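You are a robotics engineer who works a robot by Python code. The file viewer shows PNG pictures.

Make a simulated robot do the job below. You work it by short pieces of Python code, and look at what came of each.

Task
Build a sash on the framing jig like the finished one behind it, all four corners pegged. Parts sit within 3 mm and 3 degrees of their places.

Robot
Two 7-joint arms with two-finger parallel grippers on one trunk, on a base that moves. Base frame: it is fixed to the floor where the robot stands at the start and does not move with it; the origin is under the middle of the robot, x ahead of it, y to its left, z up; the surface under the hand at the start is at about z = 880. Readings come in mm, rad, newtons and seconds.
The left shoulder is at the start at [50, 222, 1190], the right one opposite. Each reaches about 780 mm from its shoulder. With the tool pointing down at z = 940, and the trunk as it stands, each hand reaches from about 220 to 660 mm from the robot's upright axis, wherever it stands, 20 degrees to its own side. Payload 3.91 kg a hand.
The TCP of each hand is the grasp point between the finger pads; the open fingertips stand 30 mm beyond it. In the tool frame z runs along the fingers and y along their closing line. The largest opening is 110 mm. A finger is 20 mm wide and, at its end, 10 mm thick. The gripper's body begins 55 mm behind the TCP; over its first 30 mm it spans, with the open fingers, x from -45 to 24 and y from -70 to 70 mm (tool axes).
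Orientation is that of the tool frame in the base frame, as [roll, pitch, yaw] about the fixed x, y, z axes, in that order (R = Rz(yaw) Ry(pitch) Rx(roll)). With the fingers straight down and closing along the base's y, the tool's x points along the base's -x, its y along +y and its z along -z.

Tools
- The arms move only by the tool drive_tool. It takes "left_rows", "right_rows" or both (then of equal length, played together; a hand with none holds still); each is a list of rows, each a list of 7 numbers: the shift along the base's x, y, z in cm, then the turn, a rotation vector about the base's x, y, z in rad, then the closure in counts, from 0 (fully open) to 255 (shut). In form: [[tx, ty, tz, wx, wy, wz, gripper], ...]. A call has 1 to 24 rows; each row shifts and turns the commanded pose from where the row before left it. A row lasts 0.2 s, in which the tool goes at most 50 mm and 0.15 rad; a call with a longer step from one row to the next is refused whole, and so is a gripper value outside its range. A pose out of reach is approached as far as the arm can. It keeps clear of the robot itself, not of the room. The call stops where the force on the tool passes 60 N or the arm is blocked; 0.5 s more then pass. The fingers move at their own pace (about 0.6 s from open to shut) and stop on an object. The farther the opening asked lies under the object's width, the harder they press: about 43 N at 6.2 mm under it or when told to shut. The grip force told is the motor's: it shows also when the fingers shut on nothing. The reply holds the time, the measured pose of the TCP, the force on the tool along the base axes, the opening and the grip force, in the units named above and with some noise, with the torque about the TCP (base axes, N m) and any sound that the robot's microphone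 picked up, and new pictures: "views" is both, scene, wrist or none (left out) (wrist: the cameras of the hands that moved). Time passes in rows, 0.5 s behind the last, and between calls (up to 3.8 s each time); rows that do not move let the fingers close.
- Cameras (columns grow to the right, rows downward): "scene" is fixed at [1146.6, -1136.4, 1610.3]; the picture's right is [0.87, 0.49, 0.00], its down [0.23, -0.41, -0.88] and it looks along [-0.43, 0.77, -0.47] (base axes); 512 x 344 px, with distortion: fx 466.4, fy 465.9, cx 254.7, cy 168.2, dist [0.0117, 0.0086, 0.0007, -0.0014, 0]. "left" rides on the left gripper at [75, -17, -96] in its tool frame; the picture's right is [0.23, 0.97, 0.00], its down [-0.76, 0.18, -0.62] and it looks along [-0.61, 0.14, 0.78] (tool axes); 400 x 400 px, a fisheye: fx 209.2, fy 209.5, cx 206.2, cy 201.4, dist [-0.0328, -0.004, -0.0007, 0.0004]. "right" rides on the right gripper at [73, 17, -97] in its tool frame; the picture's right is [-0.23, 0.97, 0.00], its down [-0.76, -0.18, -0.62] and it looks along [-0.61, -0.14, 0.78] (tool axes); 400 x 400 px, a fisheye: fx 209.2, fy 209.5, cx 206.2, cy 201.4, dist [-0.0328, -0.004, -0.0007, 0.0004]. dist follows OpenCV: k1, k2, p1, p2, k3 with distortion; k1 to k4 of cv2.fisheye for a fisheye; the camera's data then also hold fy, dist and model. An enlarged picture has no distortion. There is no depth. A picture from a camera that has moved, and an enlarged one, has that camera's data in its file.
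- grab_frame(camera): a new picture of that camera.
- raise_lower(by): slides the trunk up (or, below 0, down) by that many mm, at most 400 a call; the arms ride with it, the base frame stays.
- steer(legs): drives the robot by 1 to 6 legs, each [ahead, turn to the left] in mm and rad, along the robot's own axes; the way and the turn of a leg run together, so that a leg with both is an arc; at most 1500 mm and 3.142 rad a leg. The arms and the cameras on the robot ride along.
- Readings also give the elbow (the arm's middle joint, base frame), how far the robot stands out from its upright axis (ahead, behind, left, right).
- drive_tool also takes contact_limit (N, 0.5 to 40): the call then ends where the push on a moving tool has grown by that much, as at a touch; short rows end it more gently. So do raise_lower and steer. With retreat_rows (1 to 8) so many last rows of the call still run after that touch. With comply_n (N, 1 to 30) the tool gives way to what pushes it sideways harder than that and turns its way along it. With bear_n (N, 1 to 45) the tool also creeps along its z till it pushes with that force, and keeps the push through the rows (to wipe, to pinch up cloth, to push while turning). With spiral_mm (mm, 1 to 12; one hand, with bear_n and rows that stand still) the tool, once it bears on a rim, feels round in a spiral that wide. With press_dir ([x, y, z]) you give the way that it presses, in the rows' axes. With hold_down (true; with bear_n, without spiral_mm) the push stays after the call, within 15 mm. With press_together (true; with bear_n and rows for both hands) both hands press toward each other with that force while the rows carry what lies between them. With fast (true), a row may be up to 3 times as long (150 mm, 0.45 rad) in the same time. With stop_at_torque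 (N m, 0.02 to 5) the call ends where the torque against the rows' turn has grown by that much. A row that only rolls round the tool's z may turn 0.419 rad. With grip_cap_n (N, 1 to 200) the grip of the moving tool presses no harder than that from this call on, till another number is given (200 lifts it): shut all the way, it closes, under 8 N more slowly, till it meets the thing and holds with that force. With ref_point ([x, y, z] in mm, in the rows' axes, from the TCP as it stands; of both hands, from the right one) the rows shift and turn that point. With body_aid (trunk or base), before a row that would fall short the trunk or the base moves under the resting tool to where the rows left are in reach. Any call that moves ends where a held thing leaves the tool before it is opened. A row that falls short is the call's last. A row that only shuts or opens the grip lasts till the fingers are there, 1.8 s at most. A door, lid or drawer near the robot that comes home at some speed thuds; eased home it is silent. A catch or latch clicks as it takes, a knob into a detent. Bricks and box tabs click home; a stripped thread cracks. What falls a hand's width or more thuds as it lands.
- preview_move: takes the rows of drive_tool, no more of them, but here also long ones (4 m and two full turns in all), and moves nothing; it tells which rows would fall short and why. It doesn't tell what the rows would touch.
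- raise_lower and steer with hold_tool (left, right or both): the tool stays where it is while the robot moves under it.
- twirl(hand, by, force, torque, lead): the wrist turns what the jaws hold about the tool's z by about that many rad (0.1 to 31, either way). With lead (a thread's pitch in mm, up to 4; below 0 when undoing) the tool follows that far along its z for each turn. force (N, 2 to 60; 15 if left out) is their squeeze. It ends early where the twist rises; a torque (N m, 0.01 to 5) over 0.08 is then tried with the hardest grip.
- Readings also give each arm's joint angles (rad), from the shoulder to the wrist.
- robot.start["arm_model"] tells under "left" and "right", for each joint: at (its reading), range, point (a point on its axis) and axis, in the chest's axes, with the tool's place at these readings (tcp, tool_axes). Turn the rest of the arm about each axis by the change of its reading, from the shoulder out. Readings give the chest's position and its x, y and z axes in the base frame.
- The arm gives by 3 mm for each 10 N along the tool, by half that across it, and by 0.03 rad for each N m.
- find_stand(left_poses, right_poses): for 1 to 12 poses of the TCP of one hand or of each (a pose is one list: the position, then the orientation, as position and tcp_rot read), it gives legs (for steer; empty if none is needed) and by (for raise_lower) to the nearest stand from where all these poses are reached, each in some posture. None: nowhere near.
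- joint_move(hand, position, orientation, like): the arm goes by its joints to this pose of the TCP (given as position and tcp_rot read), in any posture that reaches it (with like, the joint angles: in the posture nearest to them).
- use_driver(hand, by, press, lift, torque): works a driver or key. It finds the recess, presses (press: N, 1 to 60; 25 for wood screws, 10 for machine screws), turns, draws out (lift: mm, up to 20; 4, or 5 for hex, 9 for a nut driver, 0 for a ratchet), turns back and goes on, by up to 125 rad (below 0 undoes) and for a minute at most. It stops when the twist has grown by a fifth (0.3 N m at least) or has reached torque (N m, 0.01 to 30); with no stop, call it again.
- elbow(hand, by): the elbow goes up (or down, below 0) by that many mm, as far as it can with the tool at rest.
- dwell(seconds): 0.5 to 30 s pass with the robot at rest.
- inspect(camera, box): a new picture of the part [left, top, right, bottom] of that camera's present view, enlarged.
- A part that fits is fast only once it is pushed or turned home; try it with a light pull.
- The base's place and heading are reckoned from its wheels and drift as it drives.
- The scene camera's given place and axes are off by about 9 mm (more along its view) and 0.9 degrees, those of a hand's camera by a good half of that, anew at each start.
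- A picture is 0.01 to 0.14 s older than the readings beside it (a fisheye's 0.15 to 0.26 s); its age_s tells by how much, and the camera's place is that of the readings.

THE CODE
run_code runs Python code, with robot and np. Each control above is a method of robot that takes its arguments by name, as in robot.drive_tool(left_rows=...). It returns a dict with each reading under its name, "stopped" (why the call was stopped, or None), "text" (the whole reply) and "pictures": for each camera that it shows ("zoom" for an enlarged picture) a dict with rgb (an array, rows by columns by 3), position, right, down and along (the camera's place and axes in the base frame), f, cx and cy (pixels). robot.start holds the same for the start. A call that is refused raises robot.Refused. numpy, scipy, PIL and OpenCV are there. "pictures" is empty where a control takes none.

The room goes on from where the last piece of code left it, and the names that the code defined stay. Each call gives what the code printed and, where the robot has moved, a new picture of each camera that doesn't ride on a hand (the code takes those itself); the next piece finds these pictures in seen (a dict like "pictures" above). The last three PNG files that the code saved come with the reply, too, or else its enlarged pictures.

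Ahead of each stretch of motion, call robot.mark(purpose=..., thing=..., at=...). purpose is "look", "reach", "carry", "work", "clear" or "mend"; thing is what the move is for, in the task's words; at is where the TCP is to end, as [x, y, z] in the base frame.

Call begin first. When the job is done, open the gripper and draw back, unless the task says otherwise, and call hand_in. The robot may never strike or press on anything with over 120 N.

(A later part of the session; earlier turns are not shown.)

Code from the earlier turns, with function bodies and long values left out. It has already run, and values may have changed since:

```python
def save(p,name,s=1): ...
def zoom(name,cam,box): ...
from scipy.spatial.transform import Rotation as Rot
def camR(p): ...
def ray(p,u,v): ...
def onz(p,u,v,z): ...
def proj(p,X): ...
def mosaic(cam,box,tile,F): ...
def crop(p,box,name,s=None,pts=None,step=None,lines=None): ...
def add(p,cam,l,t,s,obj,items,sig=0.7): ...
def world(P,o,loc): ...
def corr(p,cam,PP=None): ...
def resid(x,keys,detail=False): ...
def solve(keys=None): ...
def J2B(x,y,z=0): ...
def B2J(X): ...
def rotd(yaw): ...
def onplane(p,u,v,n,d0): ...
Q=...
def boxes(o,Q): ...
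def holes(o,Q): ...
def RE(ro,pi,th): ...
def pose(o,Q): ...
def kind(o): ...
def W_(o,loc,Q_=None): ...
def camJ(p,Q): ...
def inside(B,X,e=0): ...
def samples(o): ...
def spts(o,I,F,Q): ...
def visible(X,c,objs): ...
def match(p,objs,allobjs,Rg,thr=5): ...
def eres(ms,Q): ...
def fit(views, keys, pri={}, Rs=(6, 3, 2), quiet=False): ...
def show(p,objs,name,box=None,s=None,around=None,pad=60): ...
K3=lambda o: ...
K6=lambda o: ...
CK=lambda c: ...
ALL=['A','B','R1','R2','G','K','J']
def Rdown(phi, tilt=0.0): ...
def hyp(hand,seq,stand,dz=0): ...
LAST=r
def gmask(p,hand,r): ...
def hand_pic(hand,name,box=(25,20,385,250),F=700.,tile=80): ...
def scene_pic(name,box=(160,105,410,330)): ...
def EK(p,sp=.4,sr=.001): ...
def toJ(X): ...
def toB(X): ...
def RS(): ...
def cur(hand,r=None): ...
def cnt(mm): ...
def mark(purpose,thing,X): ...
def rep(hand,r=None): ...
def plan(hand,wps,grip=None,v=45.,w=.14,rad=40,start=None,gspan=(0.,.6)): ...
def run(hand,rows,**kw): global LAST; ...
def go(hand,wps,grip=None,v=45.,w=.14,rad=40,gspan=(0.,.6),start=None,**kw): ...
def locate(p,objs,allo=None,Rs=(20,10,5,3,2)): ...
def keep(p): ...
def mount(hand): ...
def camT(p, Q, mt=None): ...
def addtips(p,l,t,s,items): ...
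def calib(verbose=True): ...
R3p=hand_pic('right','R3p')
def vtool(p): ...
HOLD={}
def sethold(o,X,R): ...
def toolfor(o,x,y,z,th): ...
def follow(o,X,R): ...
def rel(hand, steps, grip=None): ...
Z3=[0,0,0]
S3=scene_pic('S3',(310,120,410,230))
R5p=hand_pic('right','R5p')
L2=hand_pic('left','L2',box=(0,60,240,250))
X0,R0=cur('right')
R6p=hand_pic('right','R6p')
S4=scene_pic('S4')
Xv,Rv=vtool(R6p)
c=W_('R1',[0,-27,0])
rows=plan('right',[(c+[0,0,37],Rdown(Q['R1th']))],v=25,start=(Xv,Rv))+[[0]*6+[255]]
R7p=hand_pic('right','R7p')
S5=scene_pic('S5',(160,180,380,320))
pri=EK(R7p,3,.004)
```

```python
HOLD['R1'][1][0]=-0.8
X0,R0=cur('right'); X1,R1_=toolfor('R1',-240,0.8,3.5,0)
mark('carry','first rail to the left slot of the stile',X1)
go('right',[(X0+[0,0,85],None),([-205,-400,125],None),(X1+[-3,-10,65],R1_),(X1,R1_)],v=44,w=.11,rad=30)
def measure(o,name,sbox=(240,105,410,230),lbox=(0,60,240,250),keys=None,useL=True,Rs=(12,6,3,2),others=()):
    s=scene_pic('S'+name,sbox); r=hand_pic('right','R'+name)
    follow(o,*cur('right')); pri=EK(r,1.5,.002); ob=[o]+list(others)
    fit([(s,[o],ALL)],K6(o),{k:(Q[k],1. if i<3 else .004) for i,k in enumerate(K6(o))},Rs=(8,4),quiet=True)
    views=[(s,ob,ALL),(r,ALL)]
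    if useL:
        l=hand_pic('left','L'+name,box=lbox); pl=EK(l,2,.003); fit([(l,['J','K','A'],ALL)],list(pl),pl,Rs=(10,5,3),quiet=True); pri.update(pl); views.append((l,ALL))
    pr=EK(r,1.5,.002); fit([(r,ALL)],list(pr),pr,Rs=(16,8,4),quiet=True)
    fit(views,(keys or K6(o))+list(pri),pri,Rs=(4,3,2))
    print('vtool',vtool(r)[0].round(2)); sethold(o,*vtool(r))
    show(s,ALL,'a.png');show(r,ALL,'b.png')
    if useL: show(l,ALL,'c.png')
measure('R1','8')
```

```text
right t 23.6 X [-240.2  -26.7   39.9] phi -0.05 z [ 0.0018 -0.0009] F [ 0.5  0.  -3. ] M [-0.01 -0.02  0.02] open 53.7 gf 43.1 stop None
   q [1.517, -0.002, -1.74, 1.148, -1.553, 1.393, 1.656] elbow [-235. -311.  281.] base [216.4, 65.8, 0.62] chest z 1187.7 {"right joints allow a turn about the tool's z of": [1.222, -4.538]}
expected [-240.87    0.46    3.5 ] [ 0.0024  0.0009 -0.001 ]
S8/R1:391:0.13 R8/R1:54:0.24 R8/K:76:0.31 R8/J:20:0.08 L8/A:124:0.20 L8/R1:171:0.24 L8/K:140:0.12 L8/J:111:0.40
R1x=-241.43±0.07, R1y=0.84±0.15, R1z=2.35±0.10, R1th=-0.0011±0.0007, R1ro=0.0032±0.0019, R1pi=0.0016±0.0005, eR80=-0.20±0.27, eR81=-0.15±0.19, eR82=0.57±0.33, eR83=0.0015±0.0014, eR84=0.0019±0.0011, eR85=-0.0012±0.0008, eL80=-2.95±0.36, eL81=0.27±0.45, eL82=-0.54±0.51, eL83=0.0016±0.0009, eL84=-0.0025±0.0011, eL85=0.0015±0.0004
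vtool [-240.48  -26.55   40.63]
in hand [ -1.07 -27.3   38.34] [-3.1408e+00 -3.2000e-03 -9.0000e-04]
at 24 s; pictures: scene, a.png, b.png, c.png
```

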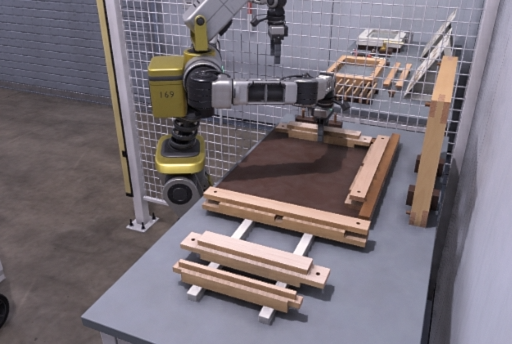

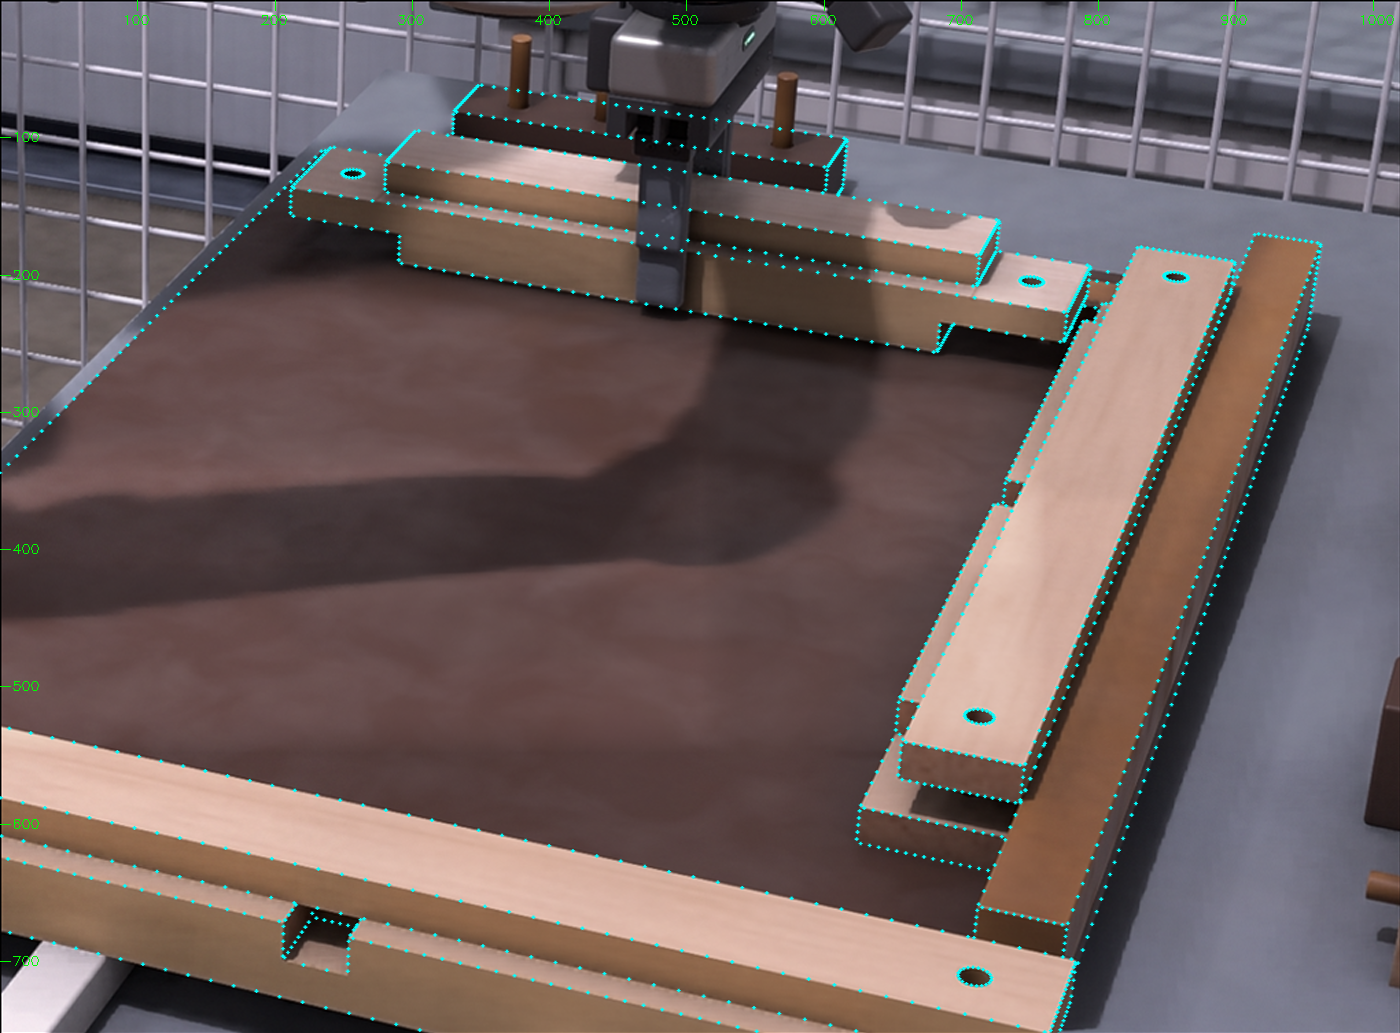

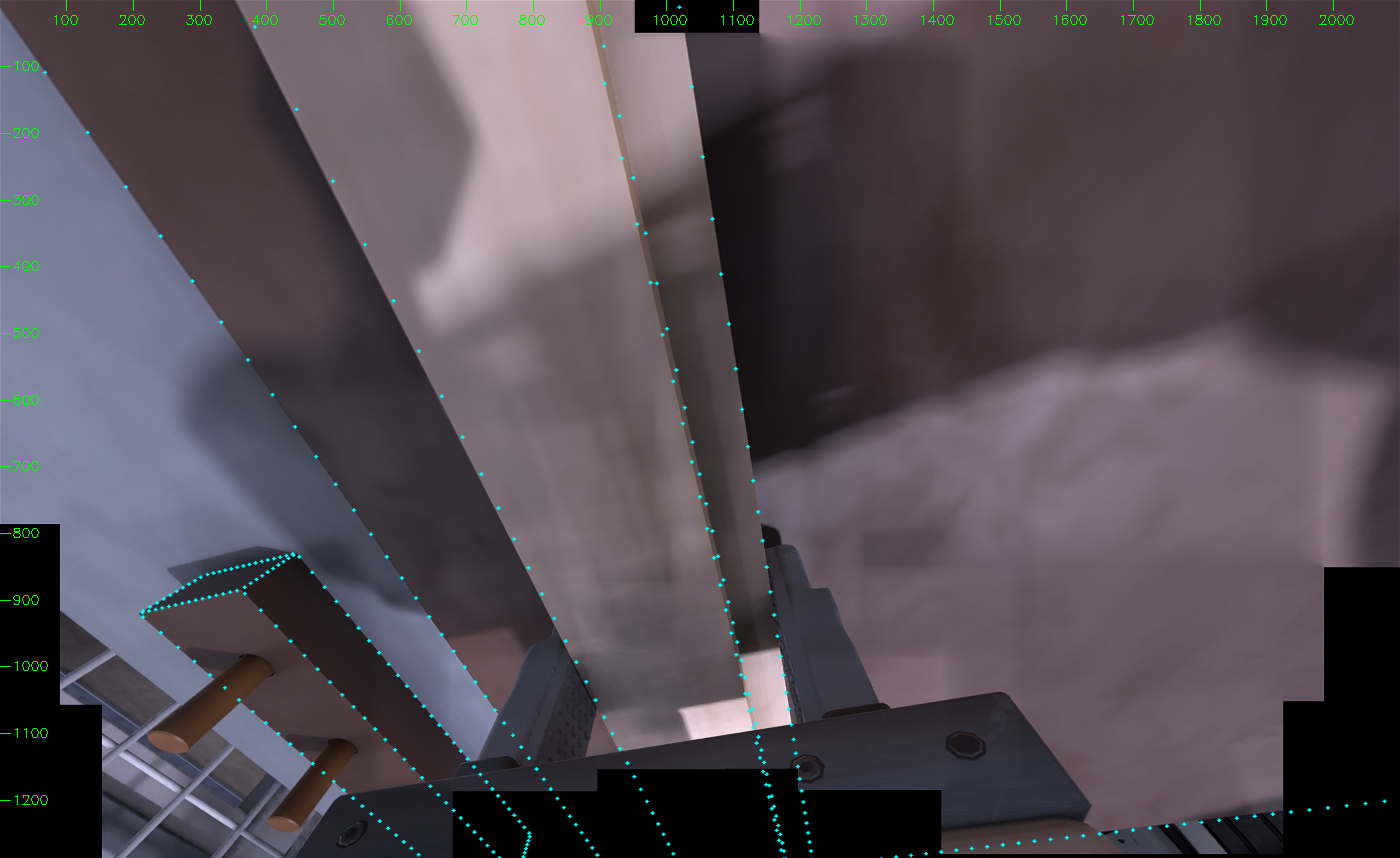

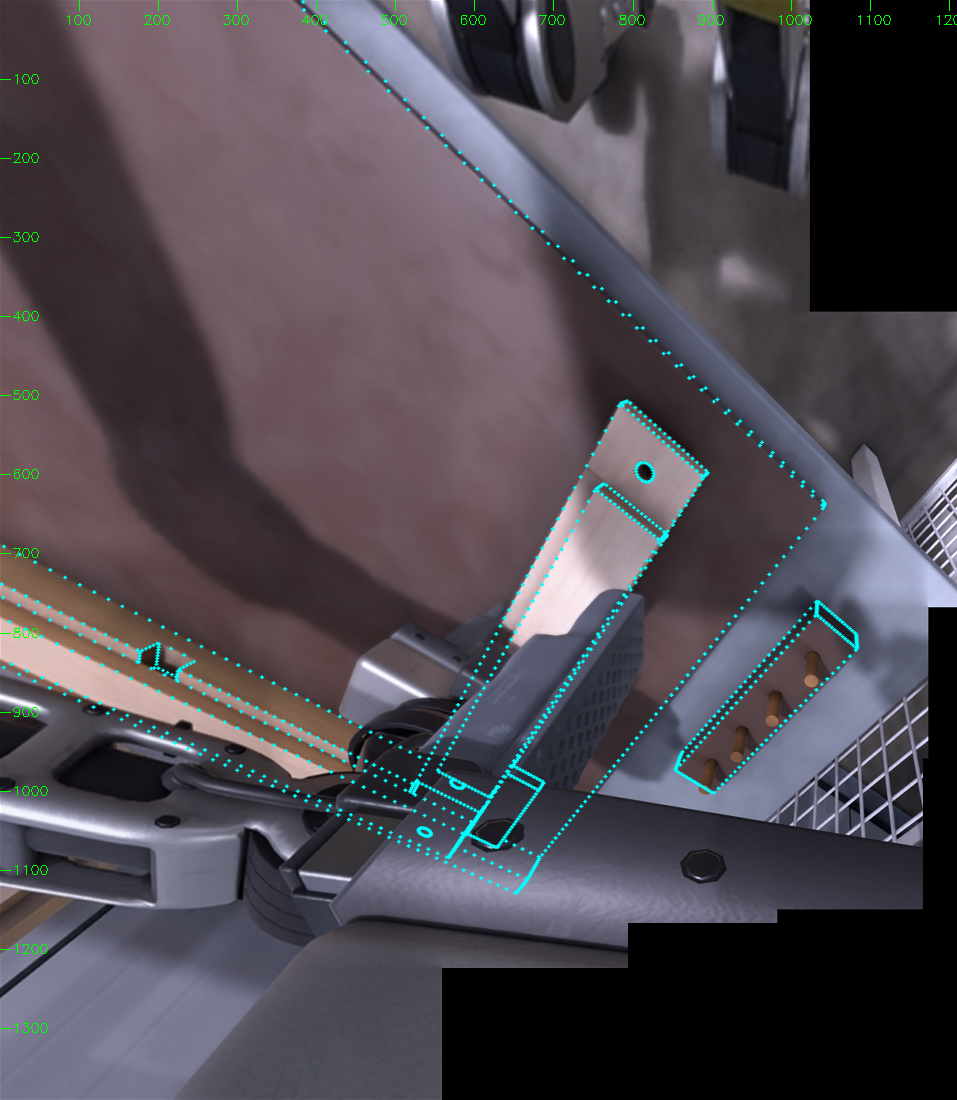

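```python
mark('work','first rail into the stile',[-179,-27.5,37])
run('right',rel('right',[([8,-.1,-2.2],Z3,2),([4,-.2,-1.4],Z3,1),([2,-.8,0],Z3,1),([47,0,0],Z3,10)]),contact_limit=20)
print(LAST['text'][-600:])
S9=scene_pic('S9',(260,105,410,190)); follow('R1',*cur('right'));Q.update(R1z=0,R1ro=0,R1pi=0)
fit([(S9,['R1','A'],ALL)],K3('R1')+K3('A'),Rs=(8,4,2)); show(S9,ALL,'a.png')
```

```text
right t 26.8 X [-179.6  -27.9   36.9] phi 0.01 z [ 0.0008 -0.0049] F [-0.8  2.3 -0.2] M [-0.08  0.07 -0.01] open 53.7 gf 43.1 stop None
   q [1.496, -0.024, -1.728, 0.894, -1.532, 1.405, 1.421] elbow [-244. -304.  273.] base [216.4, 65.8, 0.62] chest z 1187.7 {"right joints allow a turn about the tool's z of": [1.571, -4.363]}
[636.5, 393.4, 925.8]
right_tcp_rot: [3.137, -0.001, 0.122]
right_ft_force: [-1.1, 2.2, -0.2]
right_moment: [-0.09, 0.06, -0.01]
right_opening: 53.7
right_finger_force: 43.1
right_joint angles: [1.496, -0.024, -1.728, 0.894, -1.532, 1.405, 1.421]
right_elbow: [606.5, 111.3, 1161.6]
right joints allow a turn about the tool's z of: [1.571, -4.363]
trunk travel left (down, up): [-431.0, 51.0]
robot x, y, heading: [216.4, 65.8, 0.62]
stands out: [615.0, 293.0, 514.0, 293.0]
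chest position: [214.0, 67.5, 1187.7]
chest axes: [[0.8128, 0.5825, 0.0], [-0.5825, 0.8128, -0.0001], [-0.0001, 0.0001, 1.0]]
expected [-180.59   -0.79   -1.54] [-0.0042  0.0024  0.0009]
S9/R1:274:0.14 S9/A:216:0.09
R1x=-180.87±0.09, R1y=-0.83±0.12, R1th=0.0020±0.0012, Ax=-0.15±0.04, Ay=-230.68±0.26, Ath=-1.5709±0.0004
at 27 s; pictures: scene, a.png
```

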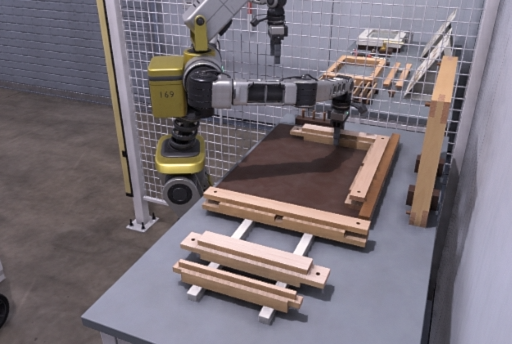

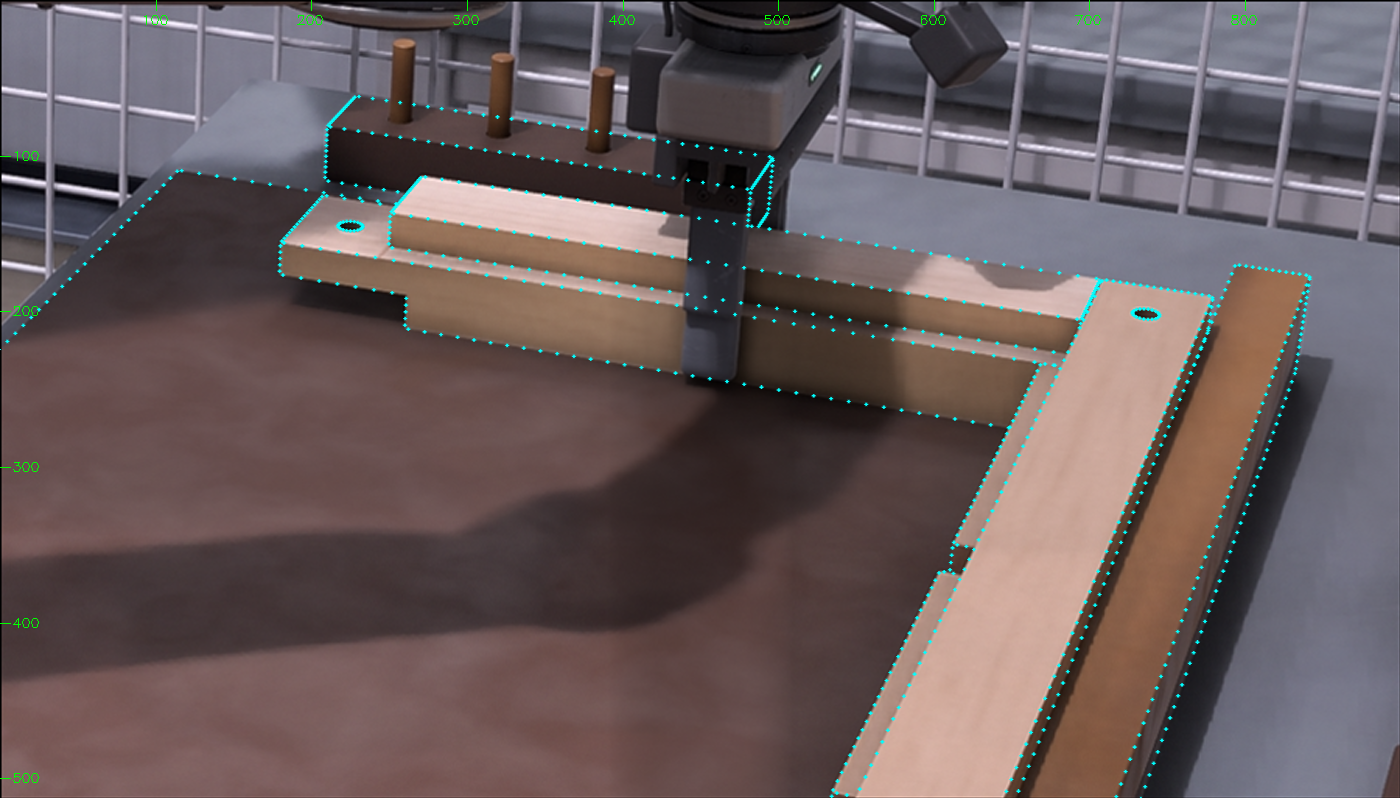

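```python
run('right',rel('right',[([5,0.2,0],Z3,3)]),contact_limit=25)
S10=scene_pic('S10',(260,105,410,190))
fit([(S10,['R1','A'],ALL)],K3('R1')+K3('A'),Rs=(5,3,2)); show(S10,ALL,'a.png')
```

```text
right t 27.7 X [-179.4  -26.7   37.3] phi -0.11 z [ 0.0008 -0.0049] F [-9.1 -2.   0.4] M [ 0.04 -0.1  -0.17] open 53.7 gf 43.4 stop None
   q [1.494, -0.03, -1.728, 0.88, -1.531, 1.407, 1.414] elbow [-240. -300.  275.] base [216.3, 65.7, 0.62] chest z 1188.2 {"right joints allow a turn about the tool's z of": [1.571, -4.363]}
S10/R1:286:0.12 S10/A:217:0.09
R1x=-180.01±0.08, R1y=-0.81±0.12, R1th=-0.0002±0.0012, Ax=-0.15±0.04, Ay=-230.71±0.26, Ath=-1.5709±0.0004
at 28 s; pictures: scene, a.png
```

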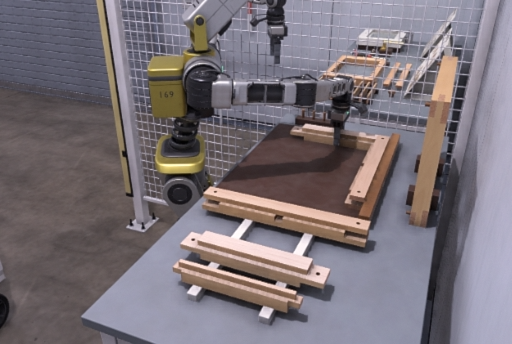

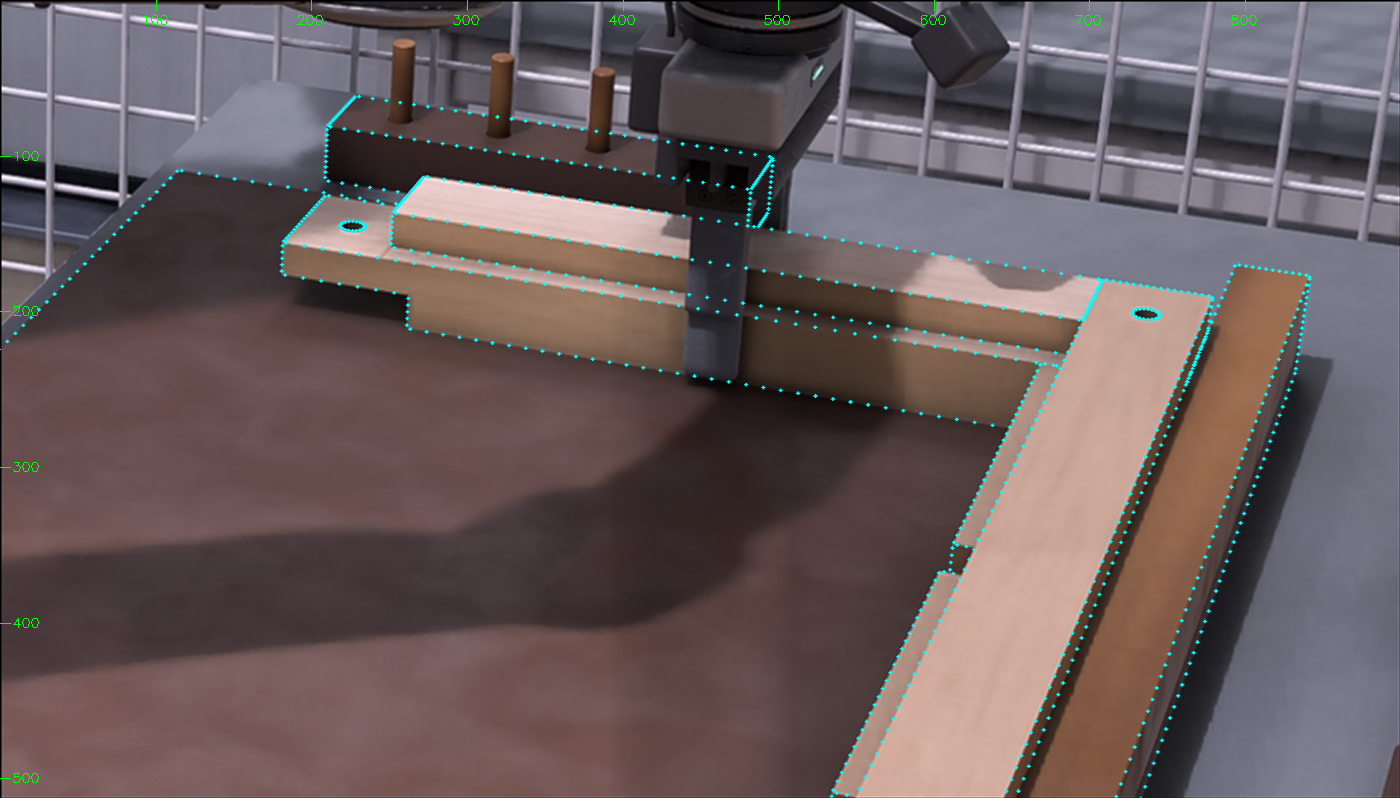

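```python
X0,R0=cur('right')
mark('clear','first rail',X0+[0,0,70])
run('right',rel('right',[(Z3,Z3,1,cnt(72))]))
c=W_('G',[62,0,0]); print(c)
mark('reach','middle bar of the sash',c+[0,0,37])
go('right',[(X0+[-4,0,80],None),([-180,-480,125],None),(c+[0,25,120],Rdown(Q['Gth'])),(c+[0,0,92],None)],grip=cnt(60),v=48,rad=30,gspan=(.4,.8))
R11=hand_pic('right','R11'); S11=scene_pic('S11')
fit([(S11,['R1','A'],ALL)],K3('R1')+K3('A'),Rs=(5,3,2))
locate(R11,ALL); show(R11,ALL,'a.png'); print(vtool(R11)[0])
```

```text
right t 28.9 X [-179.   -26.9   37.6] phi -0.11 z [ 0.0018 -0.0049] F [ 0.5  0.6 -0. ] M [-0.03 -0.01  0.01] open 71.7 gf 0.1 stop None
   q [1.496, -0.026, -1.728, 0.888, -1.532, 1.407, 1.419] elbow [-241. -304.  274.] base [216.4, 65.8, 0.62] chest z 1189.0 {'left_mean force': [-0.09, 0.14, 0.27], 'right_mean force': [-0.44, 0.06, -0.91], "right joints allow a turn about the tool's z of": [1.571, -4.363]}
[-128.65658414 -905.10787414    8.0392201 ]
right t 33.9 X [-124.8 -905.2   96.6] phi 0.35 z [0.0008 0.0013] F [ 0.2  0.5 -0.3] M [ 0.04 -0.01  0.02] open 58.6 gf 0.0 stop None
   q [1.726, 1.702, -1.731, 0.66, -1.576, 1.55, -0.545] elbow [-361. -747.  292.] base [216.4, 65.8, 0.62] chest z 1188.9 {"right joints allow a turn about the tool's z of": [3.491, -2.443]}
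S11/R1:305:0.12 S11/A:332:0.09
R1x=-180.08±0.08, R1y=-0.18±0.11, R1th=-0.0005±0.0012, Ax=-0.17±0.04, Ay=-230.72±0.11, Ath=-1.5711±0.0003
R11/B:92:0.17 R11/R2:169:0.28 R11/G:201:0.17
eR110=1.50±0.12, eR111=-0.99±0.06, eR112=-0.04±0.10, eR113=0.0003±0.0004, eR114=0.0017±0.0007, eR115=0.0008±0.0002
[-123.47770595 -906.50628036   97.53913255]
at 34 s; pictures: scene, a.png
```

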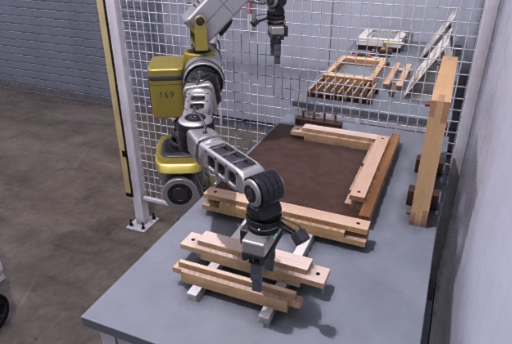

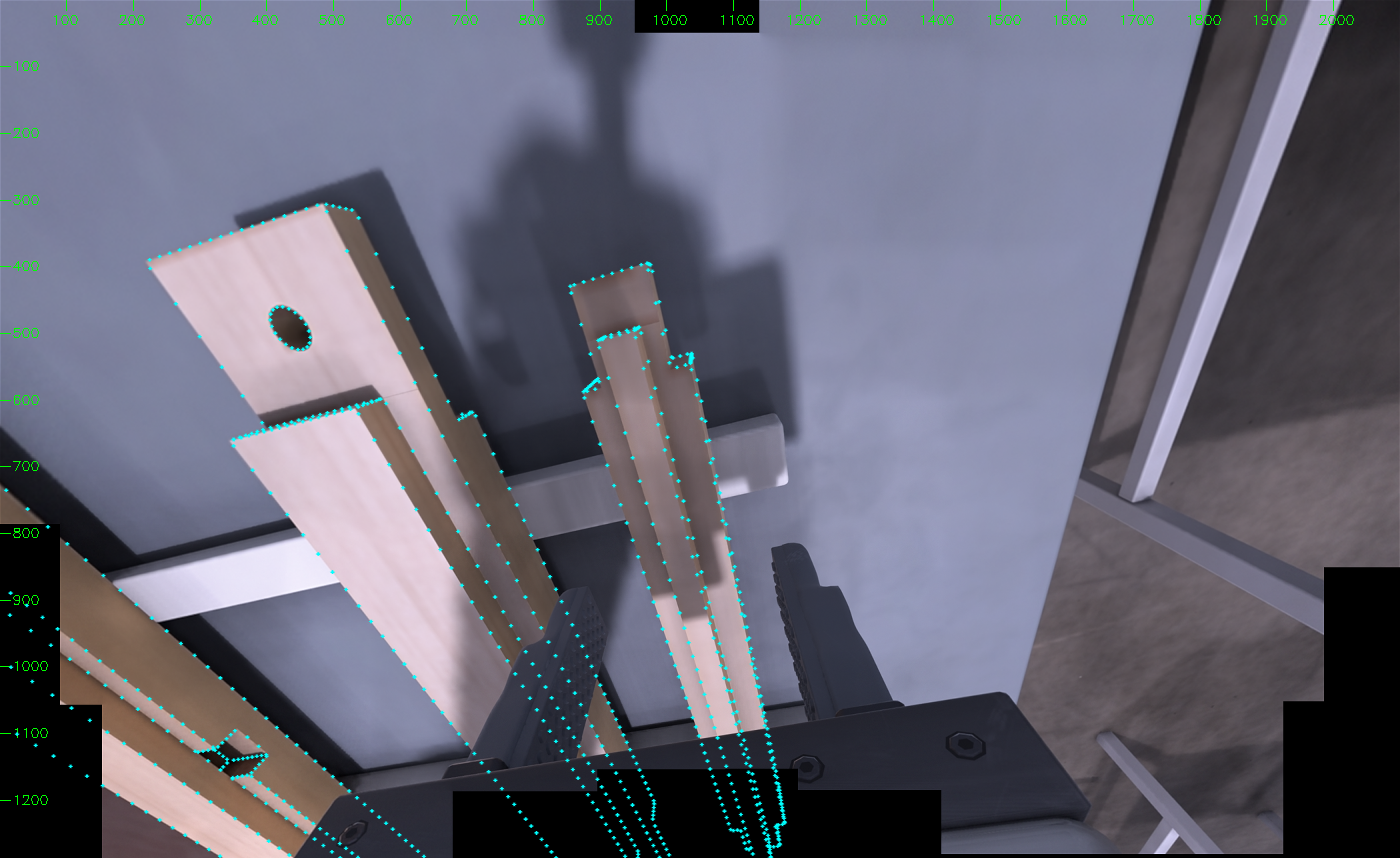

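```python
keep(R11)
Xv,Rv=vtool(R11); c=W_('G',[62,0,0])
run('right',plan('right',[(c+[0,0,36],Rdown(Q['Gth']))],v=25,start=(Xv,Rv))+[[0]*6+[255]])
R12=hand_pic('right','R12',box=(25,0,385,250)); S12=scene_pic('S12',(160,220,330,330))
pri=EK(R12,3,.004)
fit([(R12,['B','R2','G'],ALL)],list(pri),pri,Rs=(20,10,5),quiet=True)
fit([(S12,['G'],ALL),(R12,['B','R2','G','J'],ALL)],K3('G')+list(pri),pri,Rs=(6,3,2))
print(vtool(R12)[0]); sethold('G',*vtool(R12)); show(R12,ALL,'a.png'); show(R12,ALL,'b.png',around=W_('G',[[151,17,29],[120,-17,29],[120,17,44]]),pad=40)
```

```text
right t 36.0 X [-129.4 -905.1   45.7] phi 0.35 z [-0.0002  0.0013] F [ 0.5  0.4 -0.9] M [-0.01 -0.01  0.04] open 33.4 gf 43.1 stop None
   q [1.662, 1.691, -1.99, 0.663, -1.314, 1.36, -0.557] elbow [-359. -738.  289.] base [216.4, 65.8, 0.62] chest z 1188.9 {"right joints allow a turn about the tool's z of": [3.491, -2.443]}
S12/G:262:0.11 R12/B:22:0.34 R12/R2:143:0.32 R12/G:122:0.31
Gx=-190.61±0.03, Gy=-905.29±0.03, Gth=0.0053±0.0003, eR120=1.85±0.10, eR121=0.79±0.07, eR122=-0.49±0.08, eR123=0.0016±0.0005, eR124=-0.0013±0.0007, eR125=0.0002±0.0004
[-127.51430315 -905.15098093   44.61233836]
in hand [-63.2   -0.13  36.39] [ 3.1412e+00 -3.0000e-03 -8.0000e-04]
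at 36 s; pictures: scene, a.png, b.png
```

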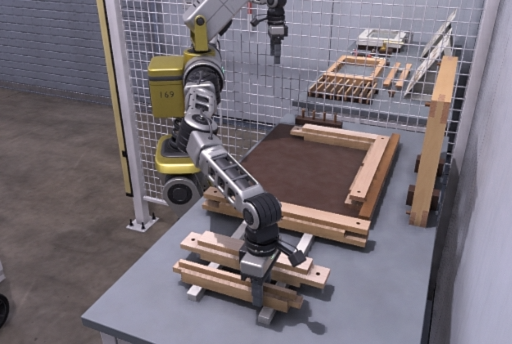

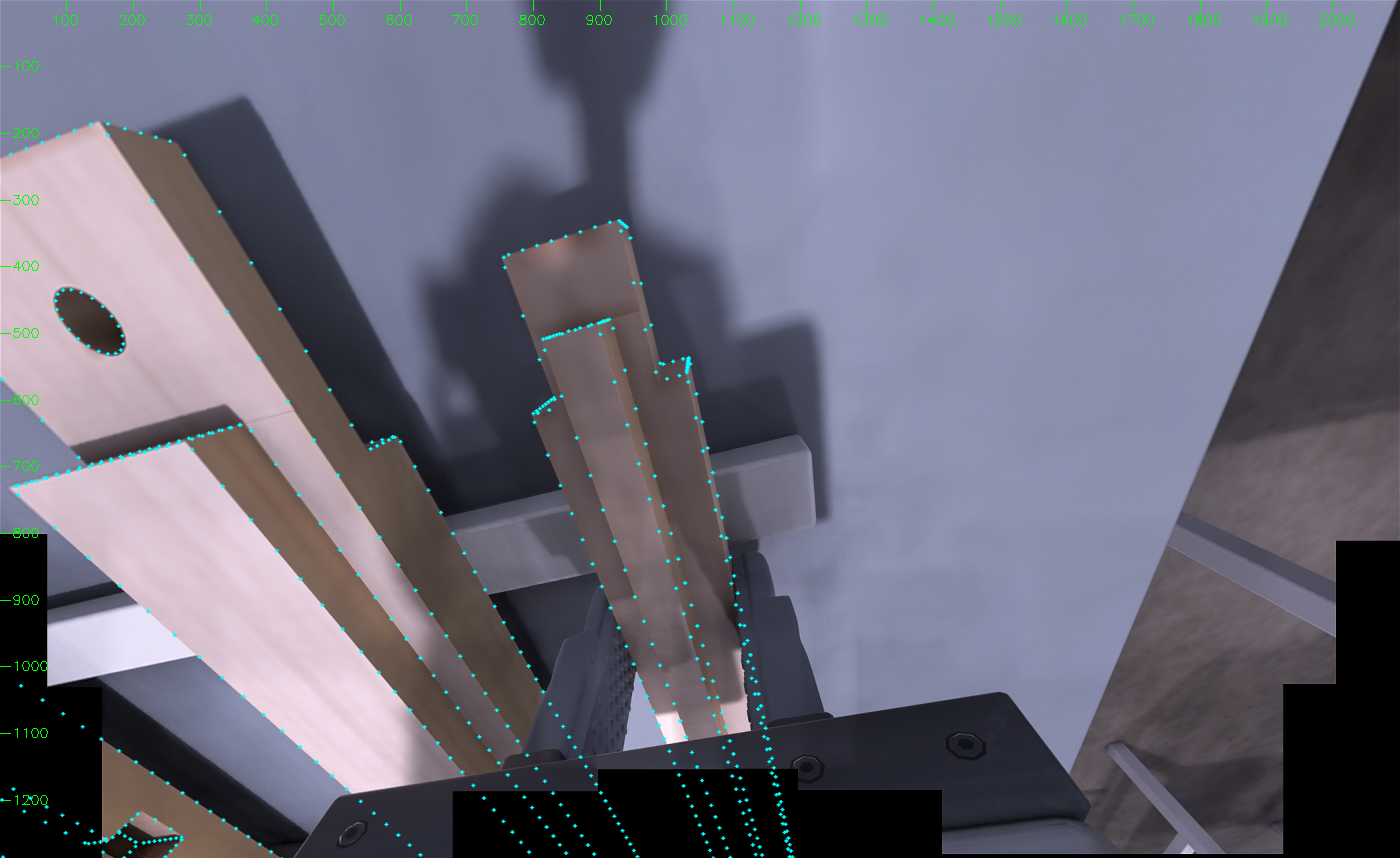

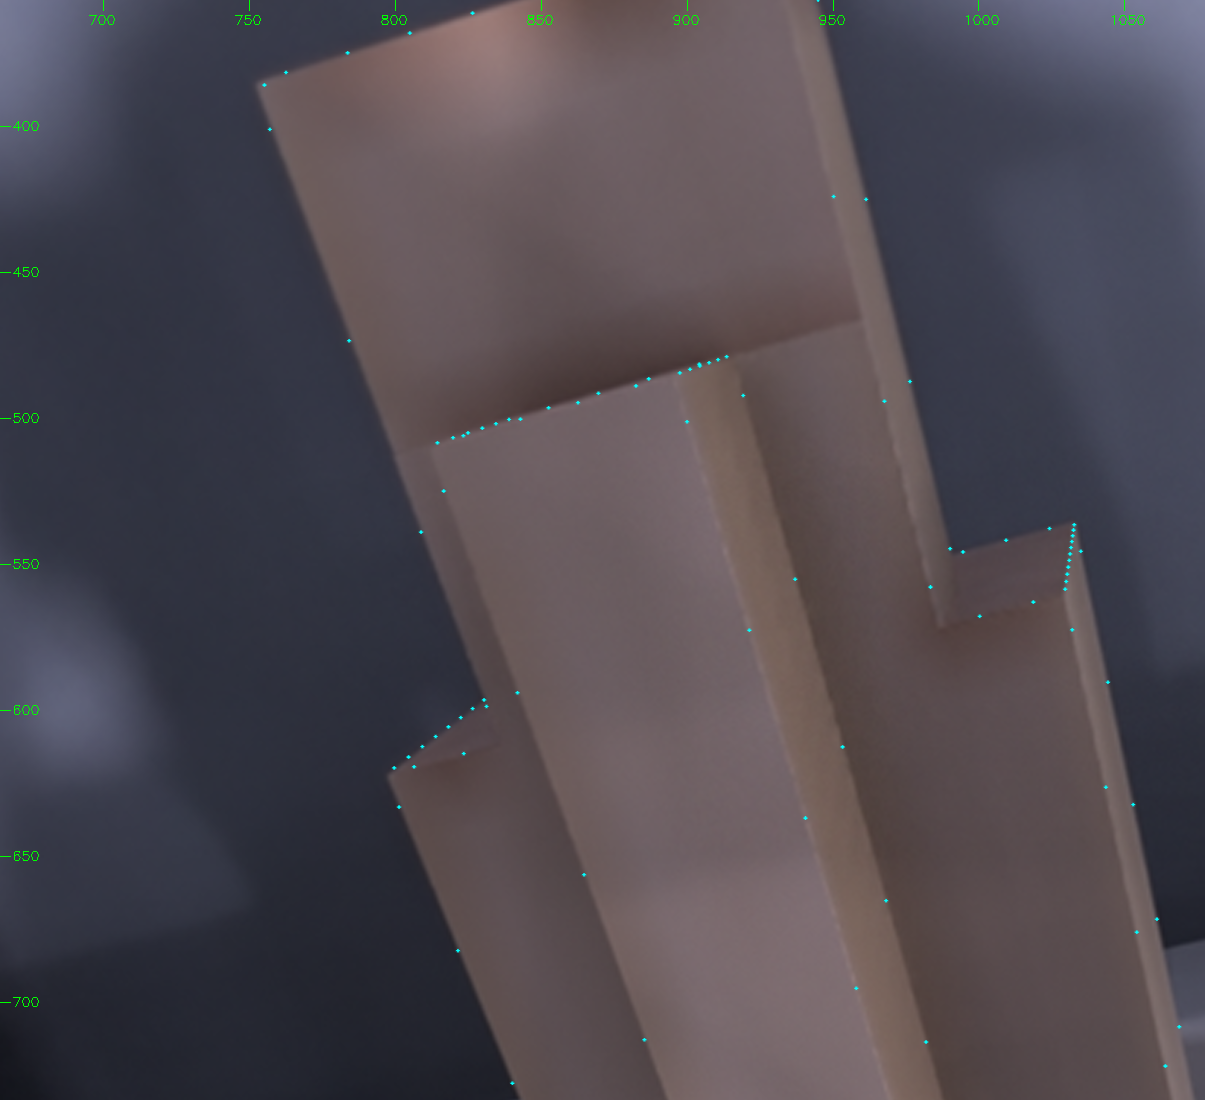

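```python
keep(R12)
X0,R0=cur('right'); X1,R1_=toolfor('G',-211,-230.7,3.5,0)
mark('carry','middle bar to the mortise of the stile',X1)
go('right',[(X0+[0,0,88],None),(X1+[-12,-300,90],None),(X1+[-5,-10,45],R1_),(X1,R1_)],v=44,w=.11,rad=30)
def measure(o,name,sbox=(240,105,410,230),lbox=(0,60,240,250),useL=False,others=(),rbox=(25,0,385,250),flat=False,extra=[]):
    s=scene_pic('S'+name,sbox); r=hand_pic('right','R'+name,box=rbox); pr=EK(r,1.5,.002)
    follow(o,*vtool(r)); rest=[k for k in ALL if k!=o]
    # part in the hand first, then the hand against the fixed things
    fit([(r,[o],[o])],K6(o),{k:(Q[k],.5 if i<3 else .005) for i,k in enumerate(K6(o))},Rs=(10,5,3),quiet=True); sethold(o,*vtool(r))
    fit([(r,rest,ALL)],list(pr),pr,Rs=(16,8,4),quiet=True); follow(o,*vtool(r))
    pri=dict(pr); views=[(s,[o]+list(others),ALL),(r,ALL)]
    if useL:
        l=hand_pic('left','L'+name,box=lbox); pl=EK(l,2,.003); fit([(l,['J','K','A','R1'],ALL)],list(pl),pl,Rs=(10,5,3),quiet=True); pri.update(pl); views.append((l,ALL))
    ks=list(pri)
    if flat: pri.update({o+'z':(0,.1),o+'ro':(0,.002),o+'pi':(0,.001)})
    fit(views,K6(o)+extra+ks,pri,Rs=(6,4,3))
    print('vtool',vtool(r)[0].round(2)); sethold(o,*vtool(r))
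    show(s,ALL,'a.png');show(r,ALL,'b.png')
    if useL: show(l,ALL,'c.png')
    return r
r=measure('G','13')
print('tip',W_('G',[Q['Lg']/2,0,0]),'tail',W_('G',[-Q['Lg']/2,0,0]),'mortise',W_('A',[0,-54,0]))
show(r,ALL,'c.png',around=[[-40,-210,44],[-85,-250,29],[-40,-250,44],[-85,-210,29]],pad=20)
```

```text
right t 40.4 X [-148.9 -230.3   40.2] phi 0.18 z [0.0038 0.0013] F [-0.  -0.  -0.4] M [-0.01 -0.09 -0.04] open 33.4 gf 42.6 stop None
   q [1.539, 0.698, -1.751, 1.681, -1.621, 1.374, 1.487] elbow [-192. -512.  287.] base [216.4, 65.7, 0.62] chest z 1187.4 {"right joints allow a turn about the tool's z of": [1.396, -4.363]}
expected [-213.02 -230.19    3.05] [-0.0005 -0.0014  0.0048]
in hand [-6.321e+01 -4.000e-02  3.655e+01] [ 3.1415e+00 -3.9000e-03 -2.0000e-03]
expected [-212.61 -230.11    1.17] [-0.0013  0.0003  0.0057]
S13/G:296:0.13 R13/A:8:0.56 R13/R1:10:0.32 R13/G:129:0.26
Gx=-211.45±0.07, Gy=-230.33±0.21, Gz=1.74±0.11, Gth=0.0061±0.0012, Gro=-0.0027±0.0020, Gpi=-0.0011±0.0007, eR130=1.52±0.19, eR131=0.41±0.13, eR132=-1.15±0.19, eR133=-0.0033±0.0010, eR134=-0.0004±0.0014, eR135=0.0000±0.0012
vtool [-148.42 -229.99   38.46]
in hand [-6.321e+01 -3.000e-02  3.641e+01] [-3.1409e+00 -3.7000e-03 -2.1000e-03]
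tip [ -60.60483045 -229.41636396    1.90822784] tail [-362.28586371 -231.24828984    1.57033583] mortise [ -54.17298344 -230.70712004    0.        ]
at 40 s; pictures: scene, a.png, b.png, c.png
```

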